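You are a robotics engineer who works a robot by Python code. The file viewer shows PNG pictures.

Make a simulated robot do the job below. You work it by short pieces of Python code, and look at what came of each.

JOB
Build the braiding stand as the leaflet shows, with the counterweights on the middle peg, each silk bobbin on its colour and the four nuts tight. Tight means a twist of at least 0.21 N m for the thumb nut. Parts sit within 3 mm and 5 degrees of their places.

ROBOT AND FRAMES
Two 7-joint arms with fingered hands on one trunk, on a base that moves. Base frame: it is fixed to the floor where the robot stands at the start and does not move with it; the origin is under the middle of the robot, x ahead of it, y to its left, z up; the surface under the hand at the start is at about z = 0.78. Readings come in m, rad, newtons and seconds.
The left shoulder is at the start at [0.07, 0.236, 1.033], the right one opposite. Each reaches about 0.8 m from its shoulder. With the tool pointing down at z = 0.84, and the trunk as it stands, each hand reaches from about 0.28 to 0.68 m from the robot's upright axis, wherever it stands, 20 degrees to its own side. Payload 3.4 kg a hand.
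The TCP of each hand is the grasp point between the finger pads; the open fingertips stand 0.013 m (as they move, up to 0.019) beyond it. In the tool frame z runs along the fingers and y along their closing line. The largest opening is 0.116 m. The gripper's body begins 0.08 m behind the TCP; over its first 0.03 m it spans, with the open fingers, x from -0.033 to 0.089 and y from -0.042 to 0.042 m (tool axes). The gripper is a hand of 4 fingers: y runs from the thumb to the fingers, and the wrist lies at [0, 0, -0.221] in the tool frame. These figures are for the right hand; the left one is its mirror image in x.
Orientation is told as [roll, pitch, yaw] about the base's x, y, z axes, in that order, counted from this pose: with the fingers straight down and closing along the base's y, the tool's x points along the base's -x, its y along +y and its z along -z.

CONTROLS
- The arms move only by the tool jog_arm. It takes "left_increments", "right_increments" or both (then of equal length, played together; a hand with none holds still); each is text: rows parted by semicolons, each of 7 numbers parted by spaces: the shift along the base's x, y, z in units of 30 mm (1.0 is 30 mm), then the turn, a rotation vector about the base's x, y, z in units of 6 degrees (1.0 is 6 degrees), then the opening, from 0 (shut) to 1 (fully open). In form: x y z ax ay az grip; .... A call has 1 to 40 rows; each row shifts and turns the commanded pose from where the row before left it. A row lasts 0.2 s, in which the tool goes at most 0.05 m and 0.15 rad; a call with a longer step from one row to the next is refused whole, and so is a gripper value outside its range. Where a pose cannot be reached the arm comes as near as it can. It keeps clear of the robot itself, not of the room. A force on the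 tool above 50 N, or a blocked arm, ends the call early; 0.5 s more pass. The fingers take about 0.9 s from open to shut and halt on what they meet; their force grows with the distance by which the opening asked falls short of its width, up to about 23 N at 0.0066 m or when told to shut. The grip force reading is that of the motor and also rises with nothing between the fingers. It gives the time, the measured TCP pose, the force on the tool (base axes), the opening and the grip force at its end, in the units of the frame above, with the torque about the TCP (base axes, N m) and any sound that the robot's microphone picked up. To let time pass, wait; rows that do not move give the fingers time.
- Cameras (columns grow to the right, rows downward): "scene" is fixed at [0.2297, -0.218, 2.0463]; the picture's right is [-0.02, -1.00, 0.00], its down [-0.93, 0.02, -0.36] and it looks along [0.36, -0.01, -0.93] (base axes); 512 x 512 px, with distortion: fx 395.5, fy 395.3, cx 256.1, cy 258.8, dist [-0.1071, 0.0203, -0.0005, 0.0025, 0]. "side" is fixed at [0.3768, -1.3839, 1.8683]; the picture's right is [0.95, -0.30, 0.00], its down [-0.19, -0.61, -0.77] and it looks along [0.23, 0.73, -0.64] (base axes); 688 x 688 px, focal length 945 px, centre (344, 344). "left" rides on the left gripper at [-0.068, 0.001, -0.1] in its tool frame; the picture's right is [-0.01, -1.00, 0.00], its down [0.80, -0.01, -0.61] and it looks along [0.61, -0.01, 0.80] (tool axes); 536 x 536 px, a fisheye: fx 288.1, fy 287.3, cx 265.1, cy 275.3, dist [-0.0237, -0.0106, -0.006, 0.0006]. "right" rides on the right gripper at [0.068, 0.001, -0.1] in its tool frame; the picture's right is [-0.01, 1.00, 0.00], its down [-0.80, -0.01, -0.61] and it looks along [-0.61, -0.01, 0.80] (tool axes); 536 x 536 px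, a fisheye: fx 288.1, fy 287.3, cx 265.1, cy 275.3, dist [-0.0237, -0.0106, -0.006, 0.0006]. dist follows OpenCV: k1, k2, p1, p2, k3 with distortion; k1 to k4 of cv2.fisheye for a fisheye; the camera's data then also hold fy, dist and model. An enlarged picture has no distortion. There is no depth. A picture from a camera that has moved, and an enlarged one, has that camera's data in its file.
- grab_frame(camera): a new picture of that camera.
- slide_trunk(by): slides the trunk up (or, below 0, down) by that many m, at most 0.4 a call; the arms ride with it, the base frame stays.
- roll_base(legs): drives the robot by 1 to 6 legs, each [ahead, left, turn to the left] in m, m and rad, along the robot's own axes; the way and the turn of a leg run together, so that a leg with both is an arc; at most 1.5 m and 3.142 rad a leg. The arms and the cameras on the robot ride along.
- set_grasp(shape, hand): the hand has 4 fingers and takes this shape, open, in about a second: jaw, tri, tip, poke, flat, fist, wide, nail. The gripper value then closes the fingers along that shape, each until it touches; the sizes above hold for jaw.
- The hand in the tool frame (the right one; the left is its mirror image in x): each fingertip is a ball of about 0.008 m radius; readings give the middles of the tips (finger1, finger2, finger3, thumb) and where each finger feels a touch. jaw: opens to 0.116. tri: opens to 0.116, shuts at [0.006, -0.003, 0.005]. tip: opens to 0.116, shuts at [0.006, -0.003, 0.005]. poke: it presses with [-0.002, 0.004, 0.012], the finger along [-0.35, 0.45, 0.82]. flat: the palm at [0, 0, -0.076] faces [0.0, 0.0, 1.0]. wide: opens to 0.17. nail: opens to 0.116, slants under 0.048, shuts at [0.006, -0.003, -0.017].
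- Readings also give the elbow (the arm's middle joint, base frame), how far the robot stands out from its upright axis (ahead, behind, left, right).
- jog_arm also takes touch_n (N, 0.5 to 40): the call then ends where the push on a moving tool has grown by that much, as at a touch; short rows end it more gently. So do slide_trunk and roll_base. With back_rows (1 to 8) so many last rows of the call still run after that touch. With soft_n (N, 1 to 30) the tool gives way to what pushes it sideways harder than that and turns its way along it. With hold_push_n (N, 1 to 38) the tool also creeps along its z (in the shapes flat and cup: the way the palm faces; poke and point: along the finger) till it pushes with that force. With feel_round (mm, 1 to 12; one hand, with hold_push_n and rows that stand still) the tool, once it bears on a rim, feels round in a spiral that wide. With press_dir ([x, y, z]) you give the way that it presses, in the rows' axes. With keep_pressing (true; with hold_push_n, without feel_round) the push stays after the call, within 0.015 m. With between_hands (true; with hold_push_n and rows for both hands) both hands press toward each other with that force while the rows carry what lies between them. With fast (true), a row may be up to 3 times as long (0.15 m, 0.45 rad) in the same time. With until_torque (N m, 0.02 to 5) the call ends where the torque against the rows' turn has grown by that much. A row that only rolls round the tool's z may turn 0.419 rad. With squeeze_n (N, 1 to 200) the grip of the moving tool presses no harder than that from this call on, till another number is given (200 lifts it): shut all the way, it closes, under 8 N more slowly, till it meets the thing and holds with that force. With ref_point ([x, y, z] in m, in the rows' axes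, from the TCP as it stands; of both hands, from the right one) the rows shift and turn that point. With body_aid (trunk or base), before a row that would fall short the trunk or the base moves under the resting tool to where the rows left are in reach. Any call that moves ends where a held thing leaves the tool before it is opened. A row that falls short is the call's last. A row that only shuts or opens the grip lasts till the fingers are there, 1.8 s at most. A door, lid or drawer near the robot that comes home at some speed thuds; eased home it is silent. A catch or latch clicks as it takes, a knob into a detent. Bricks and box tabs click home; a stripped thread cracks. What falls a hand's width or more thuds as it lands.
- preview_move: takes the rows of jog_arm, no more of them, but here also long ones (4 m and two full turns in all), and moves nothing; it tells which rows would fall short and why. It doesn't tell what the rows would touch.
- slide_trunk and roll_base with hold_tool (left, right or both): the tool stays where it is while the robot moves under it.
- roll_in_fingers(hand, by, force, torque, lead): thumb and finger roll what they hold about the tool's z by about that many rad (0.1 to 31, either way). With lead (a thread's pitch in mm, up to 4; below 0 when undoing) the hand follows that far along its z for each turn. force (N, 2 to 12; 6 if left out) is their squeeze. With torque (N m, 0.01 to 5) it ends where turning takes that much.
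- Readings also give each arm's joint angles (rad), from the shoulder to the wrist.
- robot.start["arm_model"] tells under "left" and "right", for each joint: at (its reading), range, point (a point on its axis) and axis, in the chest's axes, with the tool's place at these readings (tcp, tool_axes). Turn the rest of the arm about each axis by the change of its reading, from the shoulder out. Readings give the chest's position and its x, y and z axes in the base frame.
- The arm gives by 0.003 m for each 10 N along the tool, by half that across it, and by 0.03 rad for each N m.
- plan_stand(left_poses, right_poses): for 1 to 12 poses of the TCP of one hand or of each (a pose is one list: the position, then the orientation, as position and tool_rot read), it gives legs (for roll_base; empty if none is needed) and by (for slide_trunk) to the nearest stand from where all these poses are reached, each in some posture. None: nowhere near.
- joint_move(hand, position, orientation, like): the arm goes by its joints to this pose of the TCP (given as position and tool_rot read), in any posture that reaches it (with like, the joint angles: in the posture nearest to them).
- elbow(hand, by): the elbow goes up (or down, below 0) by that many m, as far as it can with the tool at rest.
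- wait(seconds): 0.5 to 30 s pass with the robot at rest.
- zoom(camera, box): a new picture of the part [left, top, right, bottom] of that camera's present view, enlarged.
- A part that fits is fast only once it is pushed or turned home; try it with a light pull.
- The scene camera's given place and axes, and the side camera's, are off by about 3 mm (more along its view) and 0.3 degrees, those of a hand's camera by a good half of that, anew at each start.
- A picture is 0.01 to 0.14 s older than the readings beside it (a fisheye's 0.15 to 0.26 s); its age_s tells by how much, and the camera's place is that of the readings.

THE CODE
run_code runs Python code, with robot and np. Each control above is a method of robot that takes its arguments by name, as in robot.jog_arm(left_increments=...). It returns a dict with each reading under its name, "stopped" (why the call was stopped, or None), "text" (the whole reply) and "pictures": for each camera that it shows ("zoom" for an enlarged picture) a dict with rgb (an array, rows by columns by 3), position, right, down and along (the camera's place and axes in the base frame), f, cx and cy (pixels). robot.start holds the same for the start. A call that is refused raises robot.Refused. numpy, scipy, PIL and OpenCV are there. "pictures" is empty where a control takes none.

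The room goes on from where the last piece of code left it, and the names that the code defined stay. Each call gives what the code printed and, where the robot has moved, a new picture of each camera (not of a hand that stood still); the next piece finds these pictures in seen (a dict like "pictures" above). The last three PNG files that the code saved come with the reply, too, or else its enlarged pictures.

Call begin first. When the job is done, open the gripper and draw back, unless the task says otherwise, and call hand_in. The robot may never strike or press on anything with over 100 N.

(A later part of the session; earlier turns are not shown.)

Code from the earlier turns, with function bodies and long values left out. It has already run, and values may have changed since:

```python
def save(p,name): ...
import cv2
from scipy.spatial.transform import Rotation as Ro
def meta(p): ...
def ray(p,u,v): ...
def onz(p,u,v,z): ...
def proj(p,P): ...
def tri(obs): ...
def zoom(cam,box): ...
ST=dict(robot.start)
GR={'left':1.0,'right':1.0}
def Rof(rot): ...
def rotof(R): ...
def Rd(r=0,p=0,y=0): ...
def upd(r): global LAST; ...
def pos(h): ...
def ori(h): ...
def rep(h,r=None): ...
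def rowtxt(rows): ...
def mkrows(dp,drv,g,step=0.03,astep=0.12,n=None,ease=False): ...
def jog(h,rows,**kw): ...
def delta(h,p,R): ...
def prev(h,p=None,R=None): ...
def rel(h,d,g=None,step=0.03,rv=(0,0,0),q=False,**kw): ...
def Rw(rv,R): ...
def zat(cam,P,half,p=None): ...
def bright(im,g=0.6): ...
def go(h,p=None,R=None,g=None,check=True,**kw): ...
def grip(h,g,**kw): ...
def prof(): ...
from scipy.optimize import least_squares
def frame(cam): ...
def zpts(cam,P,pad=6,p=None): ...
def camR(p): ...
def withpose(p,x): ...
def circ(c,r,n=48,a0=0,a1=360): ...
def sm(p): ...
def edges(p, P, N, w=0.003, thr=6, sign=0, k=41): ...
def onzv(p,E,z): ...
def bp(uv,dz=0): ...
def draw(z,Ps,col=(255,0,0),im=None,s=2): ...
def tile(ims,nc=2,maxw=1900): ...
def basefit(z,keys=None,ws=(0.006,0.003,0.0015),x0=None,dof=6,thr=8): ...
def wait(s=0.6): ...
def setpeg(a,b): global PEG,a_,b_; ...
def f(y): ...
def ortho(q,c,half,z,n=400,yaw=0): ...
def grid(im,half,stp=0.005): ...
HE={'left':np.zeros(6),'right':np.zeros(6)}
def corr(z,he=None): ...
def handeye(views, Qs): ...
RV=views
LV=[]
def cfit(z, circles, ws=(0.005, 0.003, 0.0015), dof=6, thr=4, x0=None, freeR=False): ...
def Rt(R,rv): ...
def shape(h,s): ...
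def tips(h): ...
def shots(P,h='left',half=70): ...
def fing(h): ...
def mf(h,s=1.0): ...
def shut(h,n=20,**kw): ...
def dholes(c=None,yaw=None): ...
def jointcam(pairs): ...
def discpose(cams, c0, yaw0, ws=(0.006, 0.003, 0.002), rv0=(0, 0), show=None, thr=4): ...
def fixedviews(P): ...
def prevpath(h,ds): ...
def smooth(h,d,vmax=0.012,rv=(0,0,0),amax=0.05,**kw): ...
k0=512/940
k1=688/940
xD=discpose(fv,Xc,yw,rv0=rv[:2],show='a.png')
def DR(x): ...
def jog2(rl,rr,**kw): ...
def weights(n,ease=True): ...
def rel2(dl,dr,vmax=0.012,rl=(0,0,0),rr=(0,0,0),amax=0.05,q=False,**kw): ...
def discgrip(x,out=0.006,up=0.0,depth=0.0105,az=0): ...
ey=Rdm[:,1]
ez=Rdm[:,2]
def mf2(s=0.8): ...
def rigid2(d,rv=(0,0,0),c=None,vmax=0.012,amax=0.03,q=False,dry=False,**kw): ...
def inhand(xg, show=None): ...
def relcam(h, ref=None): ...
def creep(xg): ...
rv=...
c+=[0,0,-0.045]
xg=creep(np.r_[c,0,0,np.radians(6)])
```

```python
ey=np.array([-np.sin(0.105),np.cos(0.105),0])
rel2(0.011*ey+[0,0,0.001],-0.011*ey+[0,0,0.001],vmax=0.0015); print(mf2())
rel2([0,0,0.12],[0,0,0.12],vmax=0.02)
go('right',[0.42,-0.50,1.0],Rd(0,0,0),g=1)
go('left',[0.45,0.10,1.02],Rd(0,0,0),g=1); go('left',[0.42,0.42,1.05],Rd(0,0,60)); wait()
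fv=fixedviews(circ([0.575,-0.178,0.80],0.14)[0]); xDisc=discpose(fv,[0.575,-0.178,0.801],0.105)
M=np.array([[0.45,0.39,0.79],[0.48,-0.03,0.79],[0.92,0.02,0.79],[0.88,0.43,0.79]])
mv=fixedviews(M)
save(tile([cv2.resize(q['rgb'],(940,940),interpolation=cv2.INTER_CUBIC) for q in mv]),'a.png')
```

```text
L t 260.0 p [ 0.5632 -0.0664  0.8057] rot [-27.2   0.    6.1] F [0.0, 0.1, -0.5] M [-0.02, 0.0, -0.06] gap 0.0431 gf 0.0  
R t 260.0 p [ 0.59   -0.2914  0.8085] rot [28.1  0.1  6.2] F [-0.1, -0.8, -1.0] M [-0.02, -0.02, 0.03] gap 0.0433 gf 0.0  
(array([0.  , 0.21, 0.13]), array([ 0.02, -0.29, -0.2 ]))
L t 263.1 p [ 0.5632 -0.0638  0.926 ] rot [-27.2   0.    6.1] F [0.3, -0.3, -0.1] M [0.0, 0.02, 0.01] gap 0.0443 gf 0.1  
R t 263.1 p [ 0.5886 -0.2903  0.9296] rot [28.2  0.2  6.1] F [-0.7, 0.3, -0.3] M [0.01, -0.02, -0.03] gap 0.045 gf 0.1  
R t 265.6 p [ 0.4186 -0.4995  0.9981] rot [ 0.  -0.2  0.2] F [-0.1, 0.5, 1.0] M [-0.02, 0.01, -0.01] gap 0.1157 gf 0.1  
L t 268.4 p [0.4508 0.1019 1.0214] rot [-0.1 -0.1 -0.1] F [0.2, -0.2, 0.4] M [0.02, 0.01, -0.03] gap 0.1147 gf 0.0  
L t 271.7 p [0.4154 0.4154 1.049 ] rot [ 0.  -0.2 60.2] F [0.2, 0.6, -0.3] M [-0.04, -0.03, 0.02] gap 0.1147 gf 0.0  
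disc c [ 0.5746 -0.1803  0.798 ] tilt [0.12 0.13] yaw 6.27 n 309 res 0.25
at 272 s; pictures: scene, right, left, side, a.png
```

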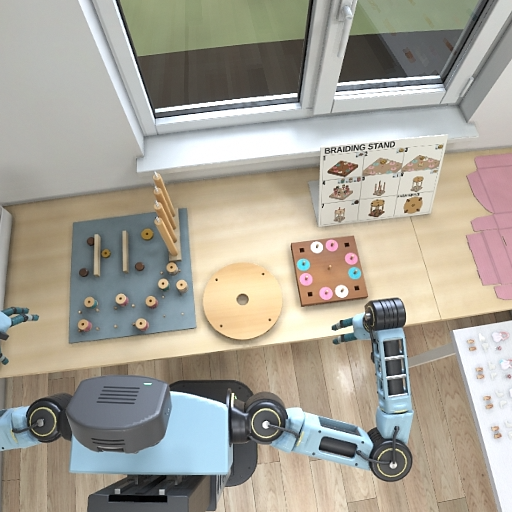

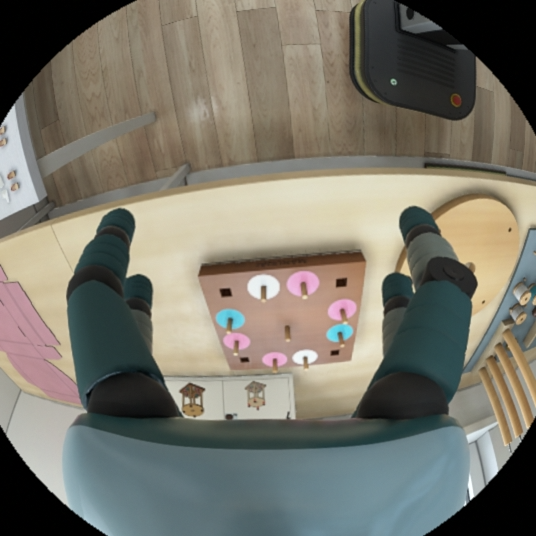

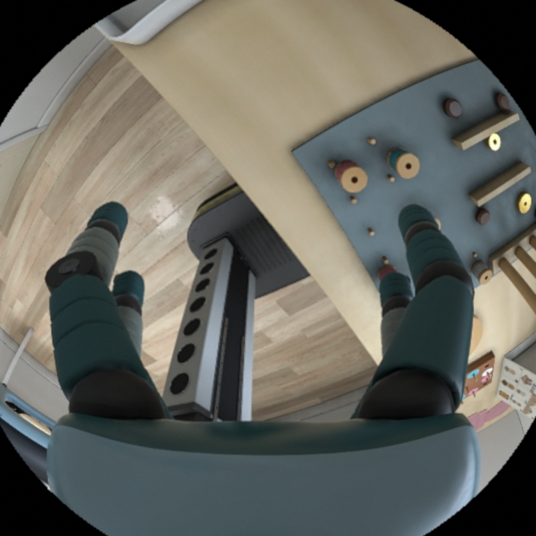

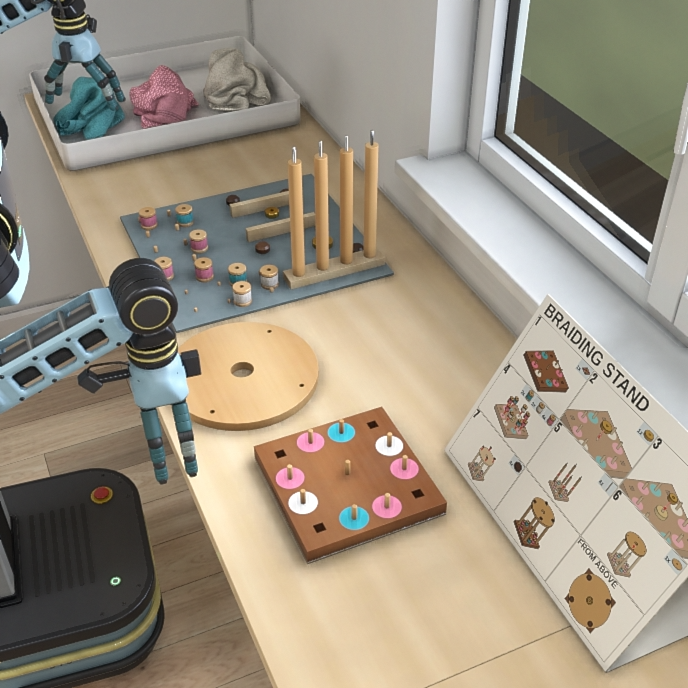

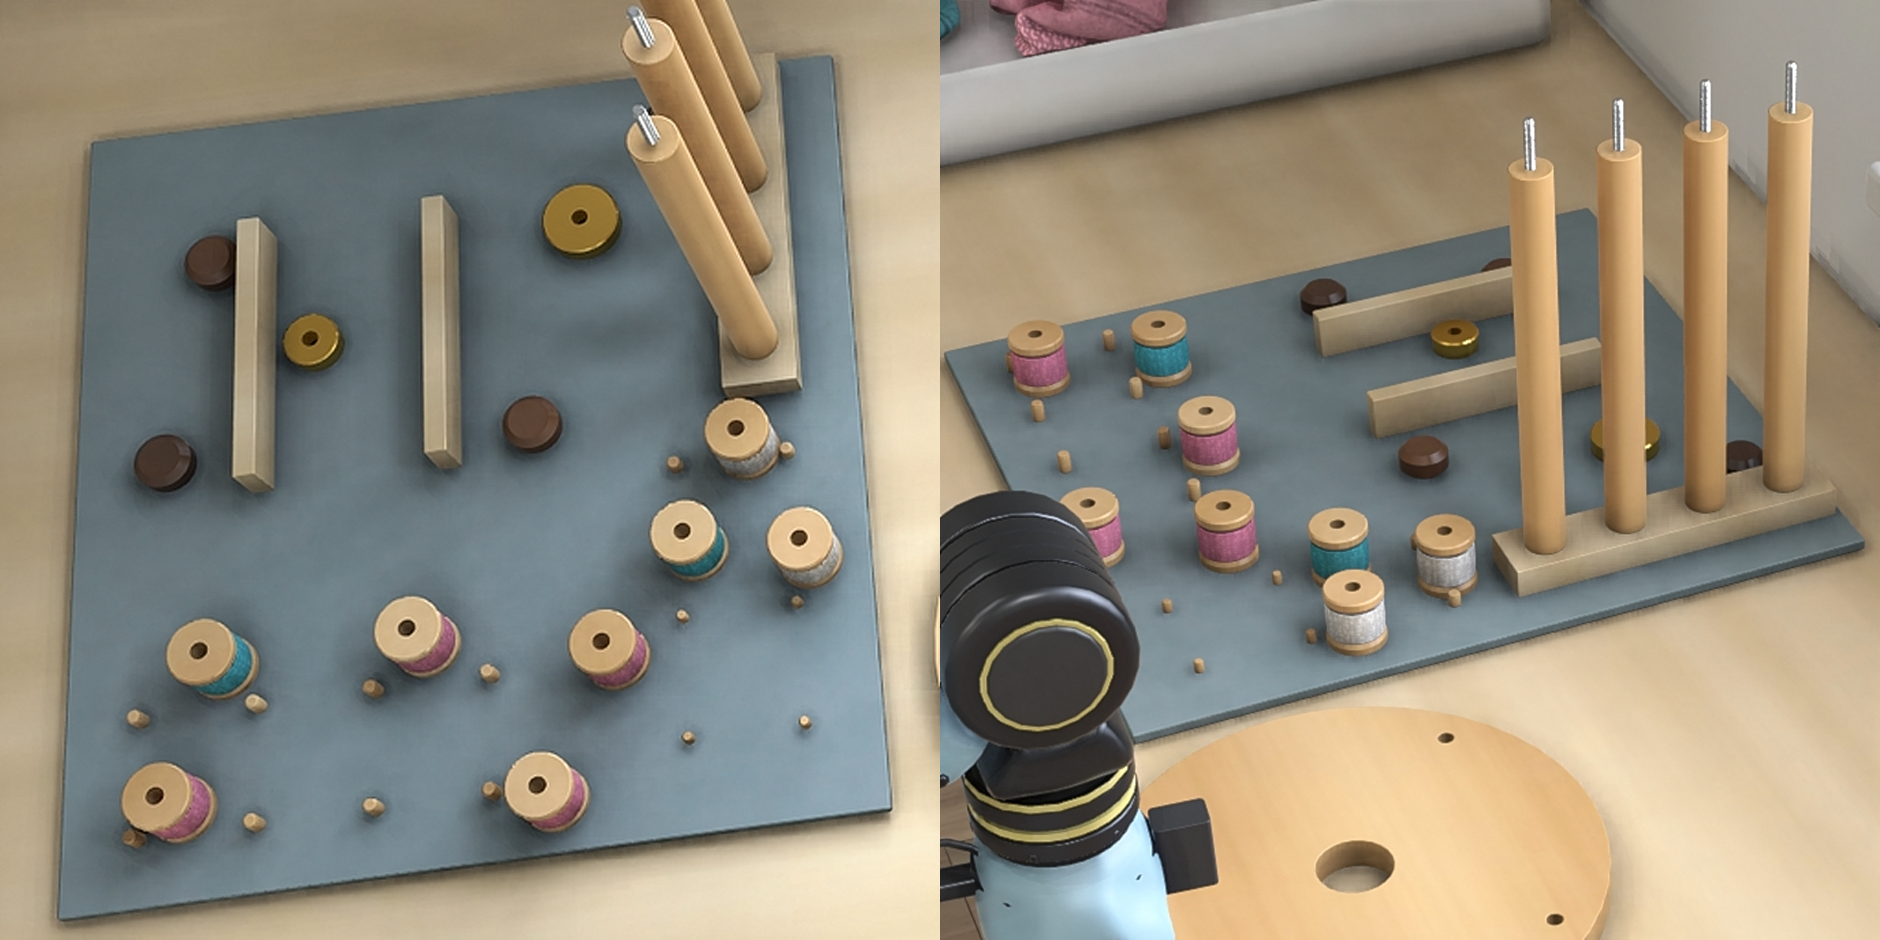

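```python
def T2(a,b): 
    return tri([(mv[0],(a[0]+.5)*k0-.5,(a[1]+.5)*k0-.5),(mv[1],(b[0]-940+.5)*k1-.5,(b[1]+.5)*k1-.5)])
prs={'Ws':((310,339),(1455,331)),'N1':((530,421),(1423,447)),'N2':((163,459),(1323,288)),
'P1':((601,641),(1223,506)),'P2':((537,785),(1089,503)),'P3':((407,628),(1206,411)),'P4':((154,796),(1035,334)),'T1':((682,531),(1338,524)),'T2':((198,650),(1158,324)),'Wh1':((736,428),(1444,531)),'Wh2':((798,538),(1353,587)),
'rail1a':((233,474),(1314,311)),'rail1b':((255,473),(1321,319)),'rail2a':((424,450),(1367,392)),'rail2b':((447,448),(1374,402)),'matNR':((891,808),(1128,741)),'matFR':((832,56),(1864,541)),'matNL':((58,917),(944,354)),
'rackNL':((722,381),(1493,536)),'rackNR':((797,376),(1518,572)),'rackFR':((774,53),(1835,482)),'L1':((651,139),(1531,169)),'L1t':((641,112),(1529,120)),'L2':((648,42),(1619,150)),'L2t':((637,13),(1619,101))}
OB={}
for k,(a,b) in prs.items():
    X,r=T2(a,b); OB[k]=X; print(k,X,r)
def Z0(a,z): return onz(mv[0],(a[0]+.5)*k0-.5,(a[1]+.5)*k0-.5,z)
def Z1(a,z): return onz(mv[1],(a[0]-940+.5)*k1-.5,(a[1]+.5)*k1-.5,z)
print('Wb',Z0((579,217),OB['Ws'][2]),'N3',Z0((210,260),OB['N1'][2]),'N4',Z1((1744,449),OB['N1'][2]))
print('rail far',Z0((237,218),0.816),Z0((258,217),0.816),Z0((421,197),0.816),Z0((442,195),0.816))
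ims=[]
for P in [OB['Ws'],Z0((579,217),OB['Ws'][2]),OB['N1'],Z1((1744,449),OB['N1'][2])]:
    for cam in('scene','side'):
        ims.append(cv2.resize(zpts(cam,circ(P,0.04)[0])['rgb'],(470,470)))
save(tile(ims,4),'a.png')
```

```text
Ws [0.7464 0.2934 0.8012] [0.49, 0.49]
N1 [0.6953 0.1687 0.8042] [0.52, 0.52]
N2 [0.6769 0.3611 0.8062] [0.53, 0.53]
P1 [0.5669 0.1155 0.8247] [0.05, 0.05]
P2 [0.4941 0.1417 0.8246] [0.43, 0.43]
P3 [0.5759 0.2149 0.825 ] [0.16, 0.16]
P4 [0.4919 0.3313 0.8251] [0.08, 0.08]
T1 [0.6252 0.0783 0.8245] [0.31, 0.31]
T2 [0.5661 0.3196 0.8252] [0.08, 0.08]
Wh1 [0.6811 0.0537 0.8245] [0.04, 0.04]
Wh2 [0.6204 0.0183 0.8238] [0.17, 0.17]
rail1a [0.6631 0.3177 0.8175] [0.09, 0.09]
rail1b [0.6643 0.3064 0.8176] [0.78, 0.78]
rail2a [0.6745 0.2192 0.8165] [0.43, 0.43]
rail2b [0.6758 0.2073 0.8163] [0.12, 0.12]
matNR [ 0.4848 -0.0294  0.7859] [1.8, 1.8]
matFR [0.9216 0.0201 0.7879] [0.22, 0.22]
matNL [0.4386 0.3876 0.7874] [0.78, 0.78]
rackNL [0.7135 0.0667 0.806 ] [1.45, 1.45]
rackNR [0.7164 0.0265 0.8071] [0.22, 0.22]
rackFR [0.9121 0.0485 0.8119] [1.29, 1.29]
L1 [0.7392 0.0508 1.0455] [0.1, 0.1]
L1t [0.7381 0.0483 1.0751] [0.64, 0.64]
L2 [0.7886 0.0556 1.0458] [0.09, 0.09]
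L2t [0.788  0.0537 1.075 ] [0.83, 0.83]
Wb [0.816  0.1531 0.8012] N3 [0.7926 0.3526 0.8042] N4 [0.8774 0.1088 0.8042]
rail far [0.8121 0.3358 0.816 ] [0.8125 0.3244 0.816 ] [0.8228 0.2364 0.816 ] [0.8238 0.225  0.816 ]
at 272 s; pictures: a.png
```

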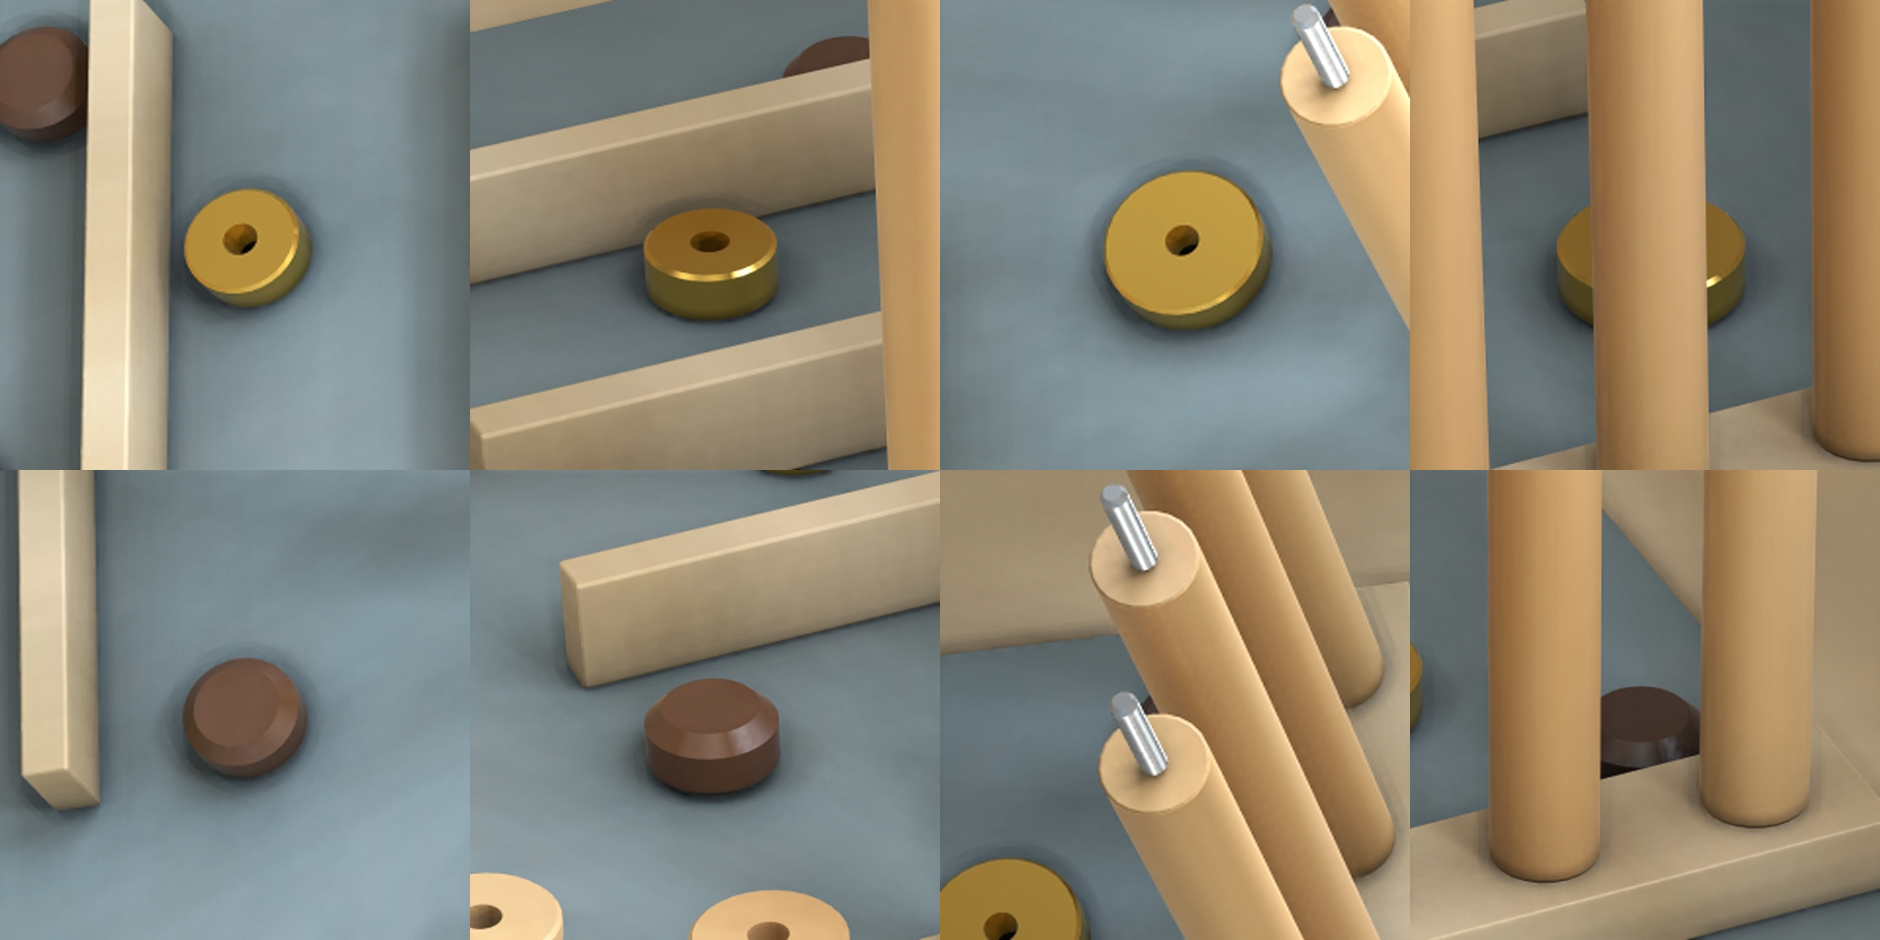

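```python
q=frame('right'); print(onz(q,430,163,0.0),onz(q,520,168,0.0),onz(q,185,168,0.0),onz(q,400,118,0.25),onz(q,470,110,0.25),onz(q,355,70,0.25))
for p_ in [[0.30,-0.48,1.05],[0.25,-0.50,1.0],[0.22,-0.52,0.95],[0.33,-0.42,1.0]]:
    print(p_,prev('right',p_,Rd(0,0,0)).split('\n')[0])
go('right',[0.33,-0.45,0.92],Rw([0,-8,0],Rd(0,0,25))); wait()
print(ST['right_joint angles'],ST['right_elbow'])
save(np.rot90(cv2.resize(bright(frame('right')['rgb'],0.8),None,fx=2,fy=2),2),'a.png')
```

```text
[0.5838 0.2104 0.    ] [0.4765 0.8582 0.    ] [ 0.6491 -0.8183  0.    ] [ 0.3971 -0.0882  0.25  ] [0.2982 0.1937 0.25  ] [ 0.2662 -0.2431  0.25  ]
[0.3, -0.48, 1.05] every row is in reach
[0.25, -0.5, 1.0] right hand would fall short: row 4 (row 4: joint 2, 6 at its end (1 is at the shoulder); short by 0.014 m and 0.0 rad; another posture of the arm reaches the last pose; with body_aid the robot looks for a place from which the rows are in reach)
[0.22, -0.52, 0.95] right hand would fall short: row 4, 5 (row 4: joint 2, 6 at its end (1 is at the shoulder); short by 0.011 m and 0.0 rad; another posture of the arm reaches the last pose; with body_aid the robot looks for a place from which the rows are in reach)
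[0.33, -0.42, 1.0] every row is in reach
Traceback (most recent call last):
  File "code38", line 5, in <module>
    go('right',[0.33,-0.45,0.92],Rw([0,-8,0],Rd(0,0,25))); wait()
    ~~^^^^^^^^^^^^^^^^^^^^^^^^^^^^^^^^^^^^^^^^^^^^^^^^^^^
  File "code9", line 7, in go
    raise RuntimeError(t.split('\n')[0])
RuntimeError: right hand would fall short: row 4 (row 4: joint 2, 4 at its end (1 is at the shoulder); short by 0.004 m and 0.017 rad; the last pose is in reach with the trunk moved by -0.05 m; with body_aid the robot looks for a place from which the rows are in reach)
at 272 s; pictures: scene, side
```

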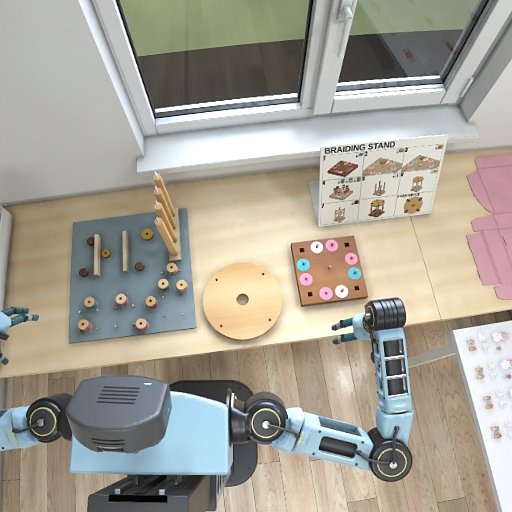

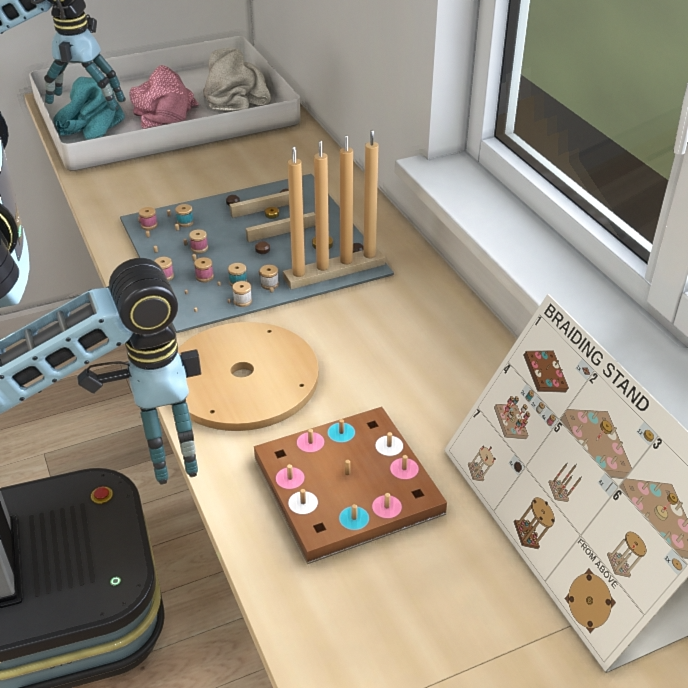

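```python
go('right',[0.30,-0.48,1.05],Rd(0,0,0)); wait()
print(ST['right_joint angles'],ST['right_elbow'],ST['stands out'])
q=corr(frame('right')|{'cam':'right'})
im=cv2.resize(bright(q['rgb'],0.8),None,fx=2,fy=2)
for x_,col in[(0.45,(255,0,0)),(0.55,(0,255,0)),(0.65,(0,0,255))]:
    draw(q,np.array([[x_,y_,0] for y_ in np.arange(-1,0.6,0.05)]),col,im)
save(np.rot90(im,2),'a.png')
```

```text
R t 274.4 p [ 0.3031 -0.4826  1.0478] rot [ 0.4  0.2 -0.2] F [-0.2, 0.3, -0.5] M [0.0, 0.01, 0.0] gap 0.1157 gf 0.2  
[1.463, 2.45, -1.004, 2.262, -1.169, 1.895, 1.477] [0.0265, -0.4271, 1.1639] [0.348, 0.263, 0.57, 0.559]
at 275 s; pictures: scene, right, side, a.png
```

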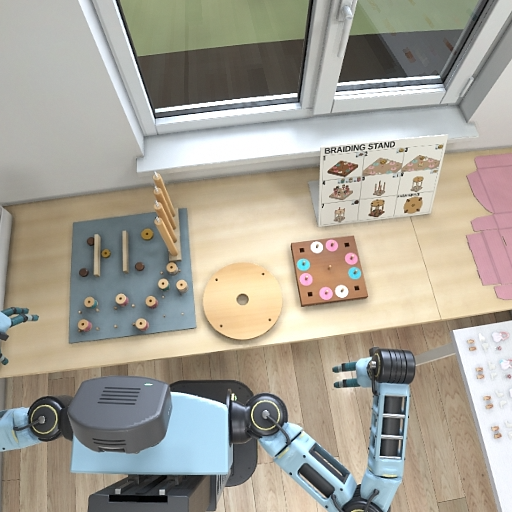

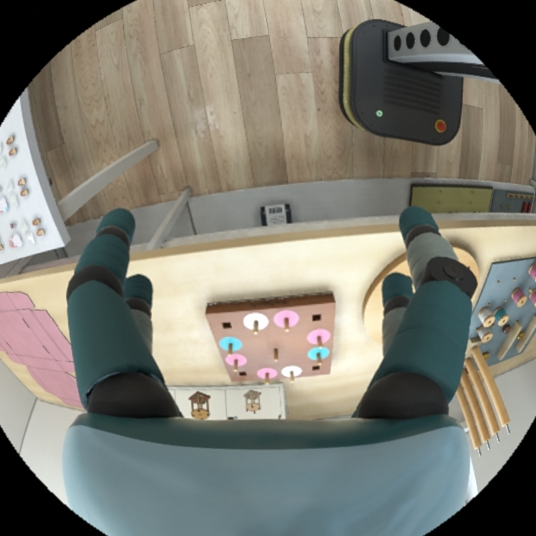

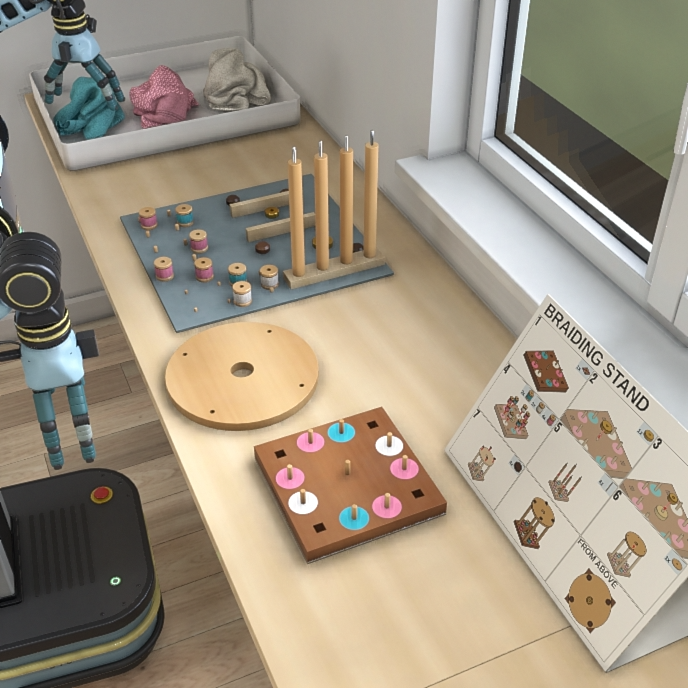

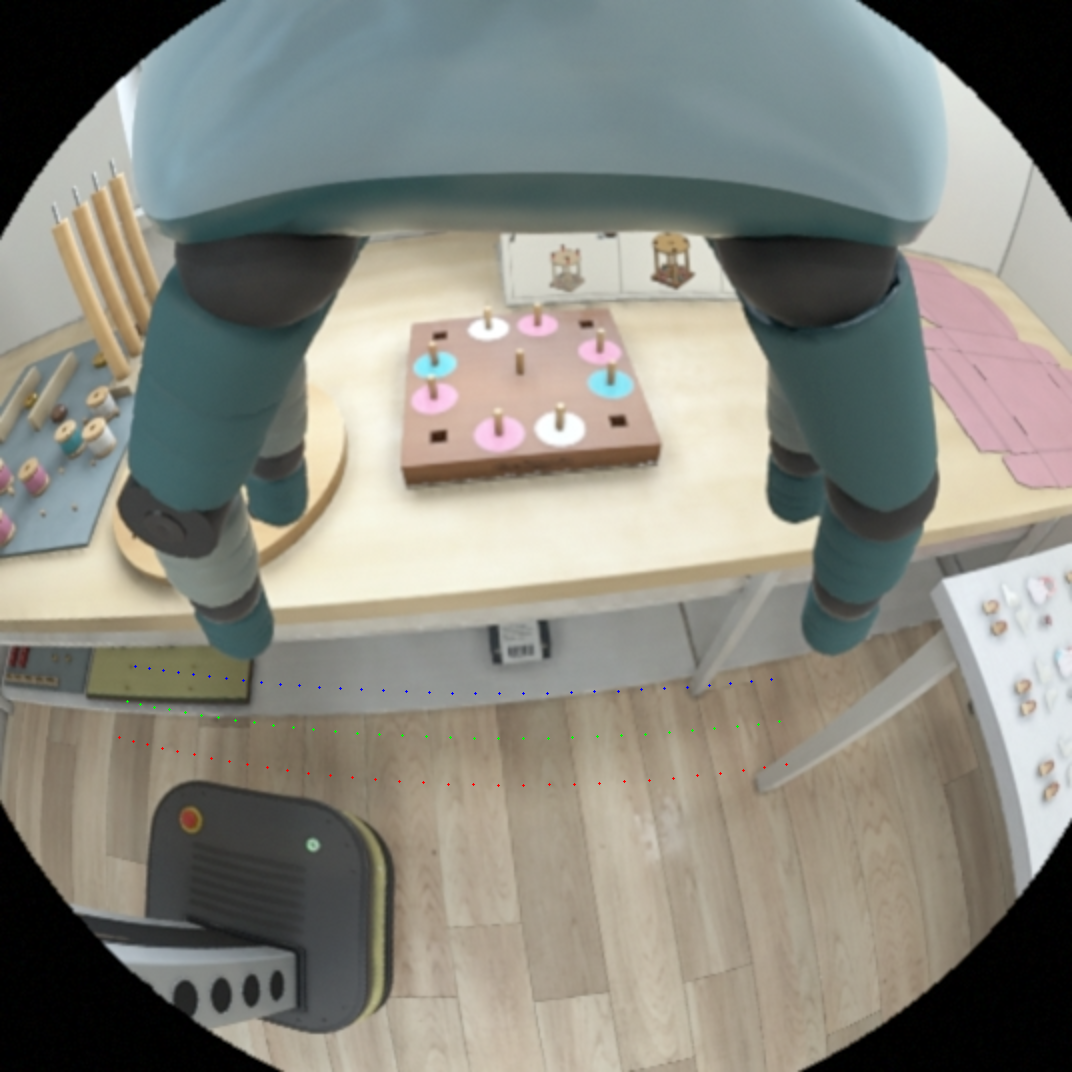

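```python
def rpose(): return np.array(ST['robot x, y, heading'],float)
def drive(x,y,hd=0,q=False):
    p=rpose(); c,s=np.cos(p[2]),np.sin(p[2]); d=np.array([x-p[0],y-p[1]])
    r=upd(robot.roll_base(legs=[[float(c*d[0]+s*d[1]),float(-s*d[0]+c*d[1]),float(np.radians(hd)-p[2])]]))
    print('robot',rpose(),r['stopped'] or ''); 
    if r['stopped']: raise RuntimeError(r['stopped'])
    return r
go('left',[0.50,0.28,1.0],Rd(0,0,96.4))
drive(0.23,-0.05)
OB['Wb']=np.array([0.816,0.153,0.8005]); OB['Ws'][2]=0.8005
grip('left',0.5)
go('left',[0.70,0.20,0.95],Rd(0,0,96.4))
go('left',[0.816,0.153,0.87],Rd(0,0,96.4),step=0.02); wait()
print(ST['left_joint angles'],ST['left_elbow'])
z=corr(zpts('left',circ(OB['Wb'],0.035)[0]))
save(draw(z,np.vstack([circ(OB['Wb'],0.021)[0],circ(OB['Wb'],0.0045,16)[0]])),'a.png')
```

```text
L t 276.7 p [0.5007 0.2806 0.9993] rot [ 0.4 -0.2 96.6] F [0.0, -0.2, 0.0] M [0.01, -0.03, 0.02] gap 0.1147 gf 0.0  
robot [ 0.2255 -0.0508  0.011 ] 
L t 281.6 p [0.7004 0.1986 0.9504] rot [ 0.2  0.2 96.7] F [0.1, -0.1, -1.0] M [0.0, 0.01, -0.02] gap 0.0584 gf 0.1  
L t 283.7 p [0.8158 0.1544 0.8678] rot [-0.1 -0.5 96.2] F [0.4, 0.3, -0.1] M [0.03, 0.0, -0.01] gap 0.0584 gf 0.0  
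[1.353, 0.51, -1.339, 1.126, -1.803, 1.6, 0.696] [0.545, 0.2971, 1.0901]
at 284 s; pictures: scene, right, left, side, a.png
```

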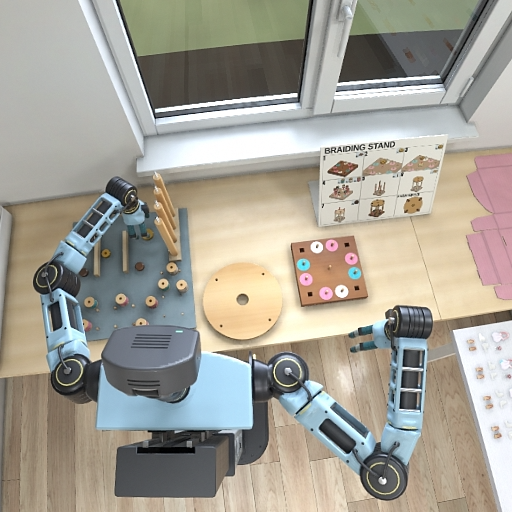

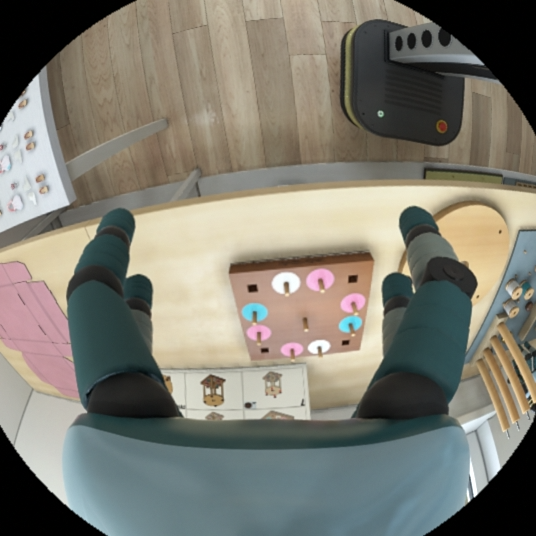

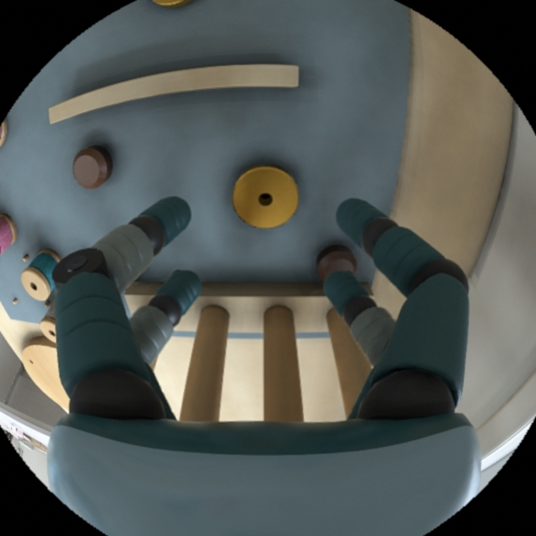

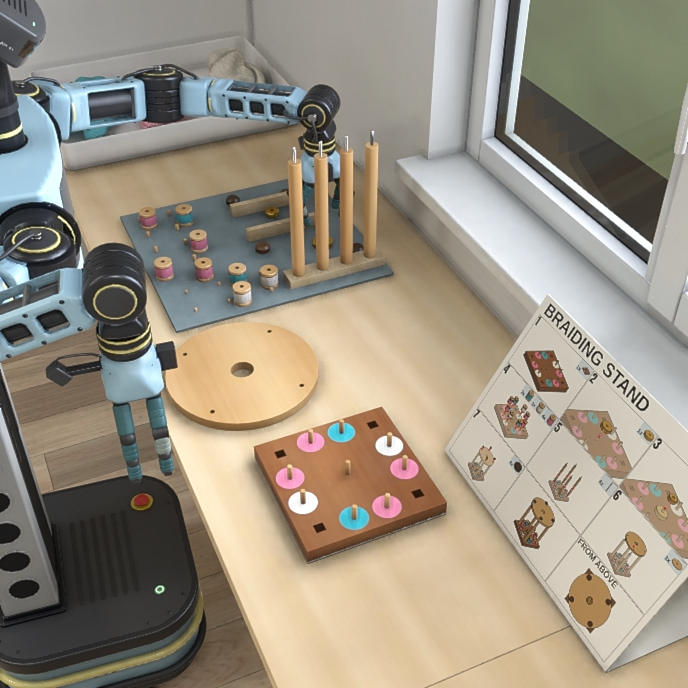

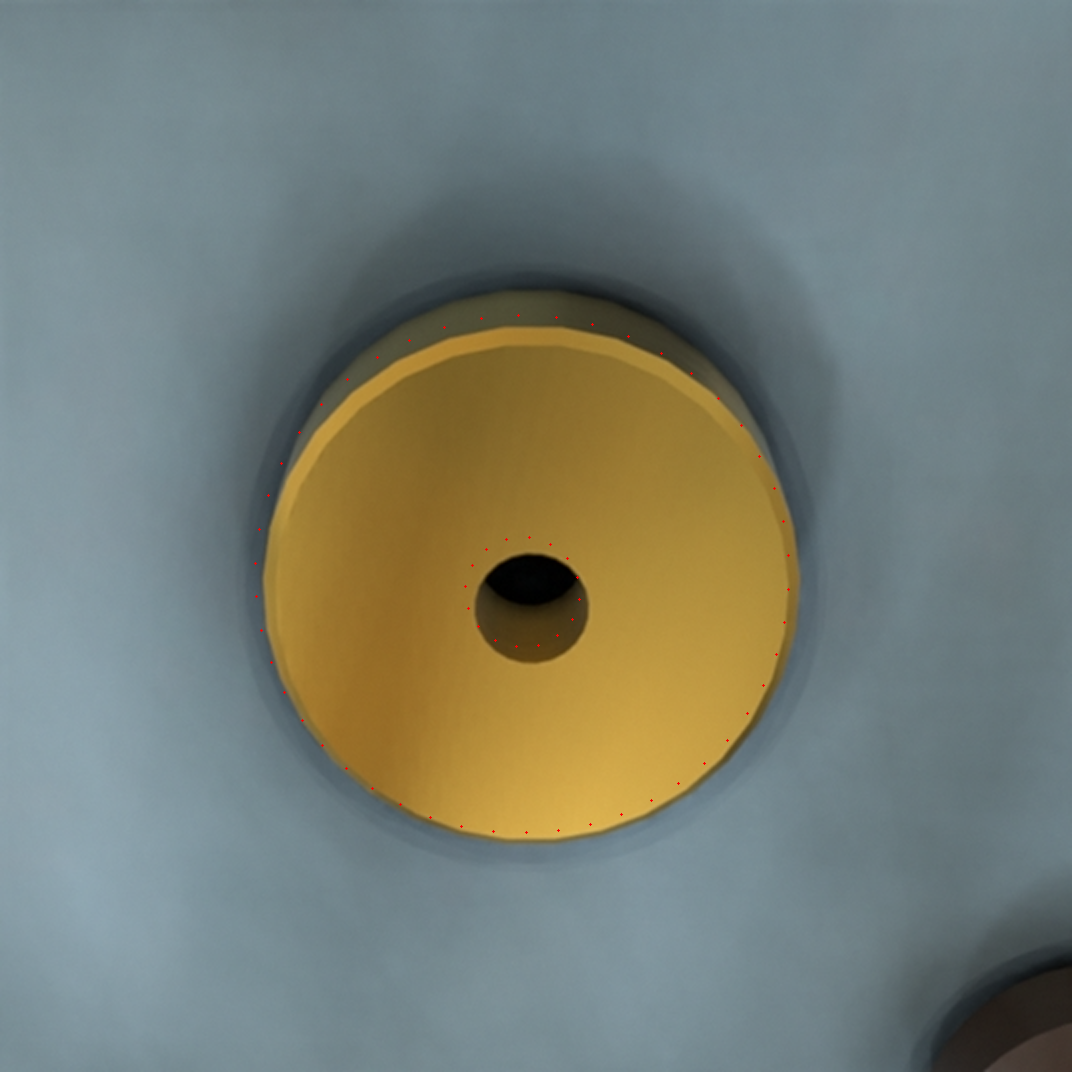

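```python
MS={'left':[], 'right':[]}
def addmount(z): MS[z['cam']].append(np.r_[z['R'].T@(np.array(z['position'])-z['tcp']),(z['R'].T@camR(z)).ravel()])
for v in LV+RV: addmount(v)
for h in MS: print(h,np.mean(MS[h],0),np.std(MS[h],0)[:3])
def mount(h):
    Rm=np.mean(MS[h],0)[3:].reshape(3,3); U,_,Vt=np.linalg.svd(Rm); Rm=U@Vt
    t=np.array([-0.068 if h=='left' else 0.068,0.001,-0.1]); t=t+np.clip(np.mean(MS[h],0)[:3]-t,-0.0004,0.0004)
    he=HE[h]; return t+Rm@he[:3], Rm@Ro.from_rotvec(he[3:]).as_matrix()
def tcpof(q):
    t,Rm=mount(q['cam']); R=camR(q)@Rm.T; return np.array(q['position'])-R@t,R
def look(h,P,pad=6):
    z=zpts(h,P,pad); addmount(z); return corr(z)
def fitcirc(q,c,r,sign,ws=(0.003,0.0015),n=40,thr=4,freeR=True,arc=(0,360)):
    c=np.array(c,float); sm(q)
    for w in ws:
        P,N=circ(c,r,n,*arc); E,ok,b=edges(q,P,N,w=w,thr=thr,sign=sign); X=onzv(q,E[ok],c[2])[:,:2]
        s=least_squares(lambda y:(np.linalg.norm(X-y[:2],axis=1)-(y[2] if freeR else r))*1000,np.r_[c[:2],r] if freeR else c[:2],loss='cauchy',f_scale=0.15,x_scale=0.001)
        c[:2]=s.x[:2]
        if freeR: r=s.x[2]
    return c,r,int((abs(s.fun)<0.3).sum())
def findhole(q,c,r=0.0045,span=0.008):
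    # dark round blob in a top-down rectified patch, then edge fit
    half=span+r*2; n=161; im=ortho(q,c,half,c[2],n).astype(np.float32).mean(2); px=2*half/(n-1)
    k=int(r*1.7/px); yy,xx=np.mgrid[-k:k+1,-k:k+1]; rr=np.hypot(xx,yy)*px
    K=(rr<r*1.7)*(rr>r*1.1)/((rr<r*1.7)*(rr>r*1.1)).sum()-(rr<r*0.9)/(rr<r*0.9).sum()
    S=cv2.filter2D(np.log(im+15),-1,K.astype(np.float32)); S[:k]=S[-k:]=-9; S[:,:k]=-9; S[:,-k:]=-9
    i,j=np.unravel_index(S.argmax(),S.shape); c0=np.array([c[0]+half-i*px,c[1]+half-j*px,c[2]])
    return fitcirc(q,c0,r,1,ws=(0.002,0.001,0.0007),thr=2)
addmount(zpts('left',circ(OB['Wb'],0.035)[0]))
c,rh,n=findhole(z,OB['Wb']); print(c,rh,n,fitcirc(z,c,0.0203,0,ws=(0.0006,0.0004),thr=1)); T,Rr=tcpof(z); print(T,pos('left'))
d=c-T; d[2]=0
rel('left',d+[0,0,-0.055],step=0.012,rv=np.degrees(Ro.from_matrix(Rd(0,0,96.4)@Rr.T).as_rotvec())); wait()
z=look('left',circ(c,0.03)[0]); c,rh,n=findhole(z,c); T,Rr=tcpof(z); print(c,rh,n,fitcirc(z,c,0.0203,0,ws=(0.0006,0.0004),thr=1),'d',c-T)
d=c-T; d[2]=0; rel('left',d,q=True)
r=rel('left',[0,0,-0.02],step=0.002,touch_n=2); print(mf('left')); rep('left'); fing('left')
z=look('left',circ(c,0.03)[0]); c,rh,n=findhole(z,c); T,Rr=tcpof(z); print(c,rh,n,'d',c-T)
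save(draw(z,np.vstack([circ(c,0.0203)[0],circ(c,rh,16)[0]]),s=1),'a.png')
```

```text
left [-0.0687  0.0008 -0.0995 -0.0095  0.795   0.6066 -1.     -0.0082 -0.005   0.001  -0.6066  0.795 ] [0.0013 0.0004 0.0004]
right [ 0.0689  0.0005 -0.1    -0.0091 -0.7945 -0.6072  1.     -0.008  -0.0045 -0.0013 -0.6073  0.7945] [0.001  0.0008 0.0008]
[0.8169 0.1517 0.8005] 0.004496022570793971 40 (array([0.8169, 0.1518, 0.8005]), np.float64(0.020247540697925604), 36)
[0.8155 0.1532 0.8689] [0.8158 0.1545 0.8678]
L t 285.8 p [0.8165 0.152  0.8143] rot [ 0.1 -0.1 96.2] F [0.4, -0.3, -0.1] M [0.01, 0.01, 0.03] gap 0.0584 gf 0.1  
[0.8175 0.1515 0.8005] 0.004522607951255155 40 (array([0.8175, 0.1515, 0.8005]), np.float64(0.020309395999536323), 39) d [-0.0001 -0.0002 -0.0141]
L t 289.2 p [0.8161 0.1513 0.8018] rot [ 0.   0.  96.2] F [-0.2, 0.0, 2.1] M [-0.02, -0.02, 0.01] gap 0.0585 gf 0.0 STOP: stopped in row 9 (left hand): the force on the tool changed by as much as was asked; the commanded pose now lies on the row's line, as far along as the tool got
[ 0.34 -0.27  1.39]
L t 290.2 p [0.8161 0.1514 0.8018] rot [-0.2  0.1 96.1] F [0.2, -0.8, 0.9] M [-0.02, -0.05, -0.02] gap 0.0578 gf 0.0  
   tips [[-0.0191, 0.0372, 0.0051], [0.0185, 0.0373, 0.0044], [0.019, -0.0374, 0.0049], [-0.0177, -0.0372, 0.0052]] touch [None, None, [0.0183, -0.0411, 0.0134], None] gap 0.0578 gf 0.0
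[0.818  0.1522 0.8005] 0.004508560960428035 40 d [-0.0001  0.0004 -0.0011]
at 290 s; pictures: scene, left, side, a.png
```

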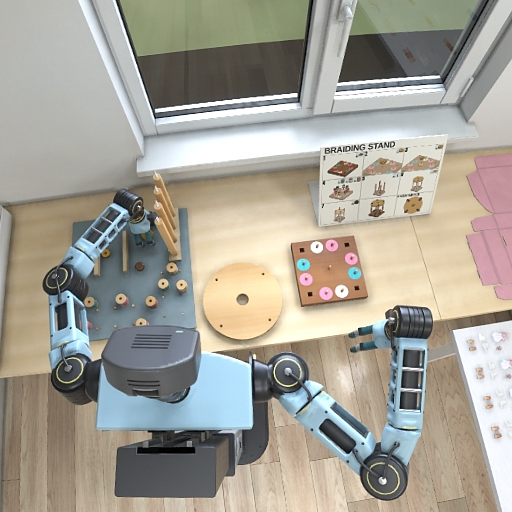

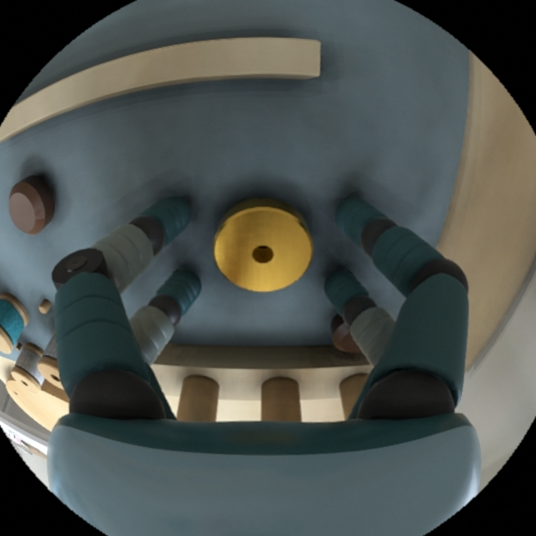

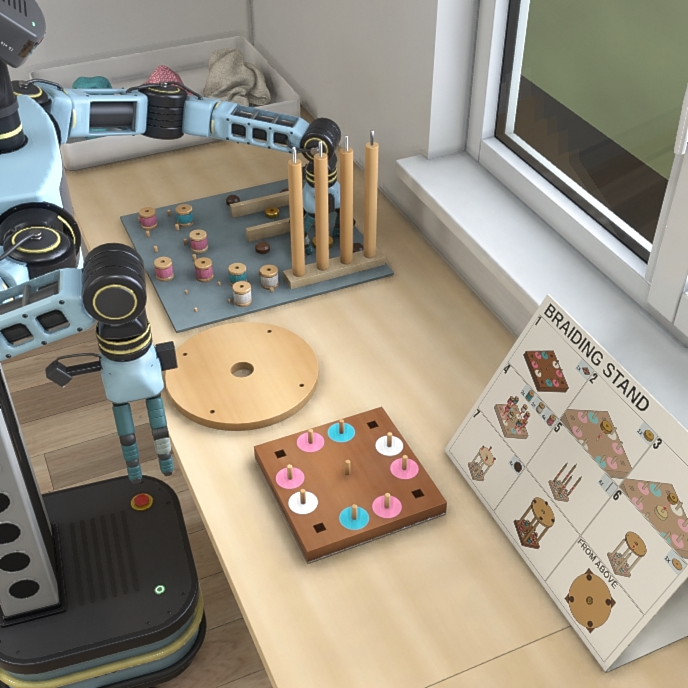

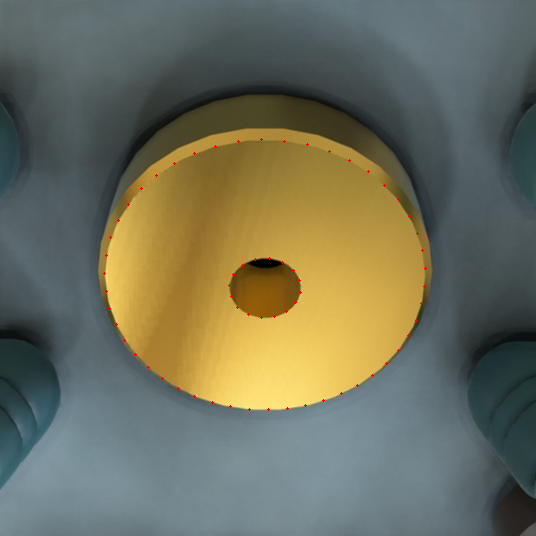

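```python
def close(h,maxn=6,**kw):
    for i in range(maxn):
        r=jog(h,[[0,0,0,0,0,0,0]]*6,**kw)
        if ST[h+'_grip_force']>0.85*min(kw.get('squeeze_n',23),23) or r['stopped']: break
    r=jog(h,[[0,0,0,0,0,0,0]]*3,**kw); fing(h); return r
rel('left',[0,0,0.0003],q=True); close('left'); print(LAST['left_mean force'])
def held(h,guess,rout,rh=0.0045,show=None):
    # held thing's top centre in tool axes, by its hole and its outer top edge (range from the outer radius)
    T0,R_=pos(h),ori(h); c=T0+R_@guess
    q=look(h,circ(c,rout+0.008)[0]); T,Rr=tcpof(q); c=T+Rr@guess
    c,r1,n1=findhole(q,c,rh,0.005); c2,r2,n2=fitcirc(q,c,rout,0,ws=(0.0007,0.0005,0.0004),thr=1,n=60)
    o=np.array(q['position']); c3=o+(c-o)*rout/r2
    print('   held: plane',(Rr.T@(c-T)*1000).round(2),'by size',(Rr.T@(c3-T)*1000).round(2),'rh %.2f rout %.2f'%(r1*1e3,r2*1e3),n1,n2,'hole-rim',((c-c2)*1000).round(2))
    if show: save(draw(q,np.vstack([circ(c2,r2)[0],circ(c,r1,16)[0]]),s=1),show)
    return Rr.T@(c-T),Rr.T@(c3-T)
g=held('left',np.array([0,0,0.0012]),0.0203)[0]
smooth('left',[0,0,0.02],0.004); print(mf('left')); fing('left')
held('left',g,0.0203,show='a.png');
```

```text
tips [[-0.0198, 0.0175, 0.0044], [0.0197, 0.0151, 0.0043], [0.0188, -0.0171, 0.0042], [-0.0183, -0.0178, 0.0025]] touch [[-0.0159, 0.0159, 0.0038], [0.0146, 0.0118, 0.0044], [0.0163, -0.0115, 0.0044], [-0.0148, -0.0147, 0.0025]] gap 0.0241 gf 23.1
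[-0.14, 0.16, 0.18]
   held: plane [-0.4  0.1  1.2] by size [-0.72  0.1   0.71] rh 4.55 rout 20.40 40 45 hole-rim [-0.02  0.01  0.  ]
L t 296.8 p [0.8168 0.1511 0.8237] rot [ 0.1  0.1 96.2] F [0.1, 0.0, -1.2] M [-0.02, 0.0, 0.01] gap 0.0241 gf 22.9  
[ 0.2   0.01 -1.1 ]
   tips [[-0.0198, 0.0175, 0.0044], [0.0197, 0.0151, 0.0043], [0.0188, -0.0171, 0.0042], [-0.0183, -0.0178, 0.0025]] touch [[-0.0163, 0.0158, 0.0044], [0.0151, 0.0126, 0.0046], [0.0163, -0.0112, 0.0043], [-0.0145, -0.0149, 0.0032]] gap 0.0245 gf 22.9
   held: plane [-0.37  0.13  1.2 ] by size [-0.53  0.13  0.95] rh 4.55 rout 20.35 40 51 hole-rim [-0.06  0.01  0.  ]
at 298 s; pictures: scene, left, side, a.png
```

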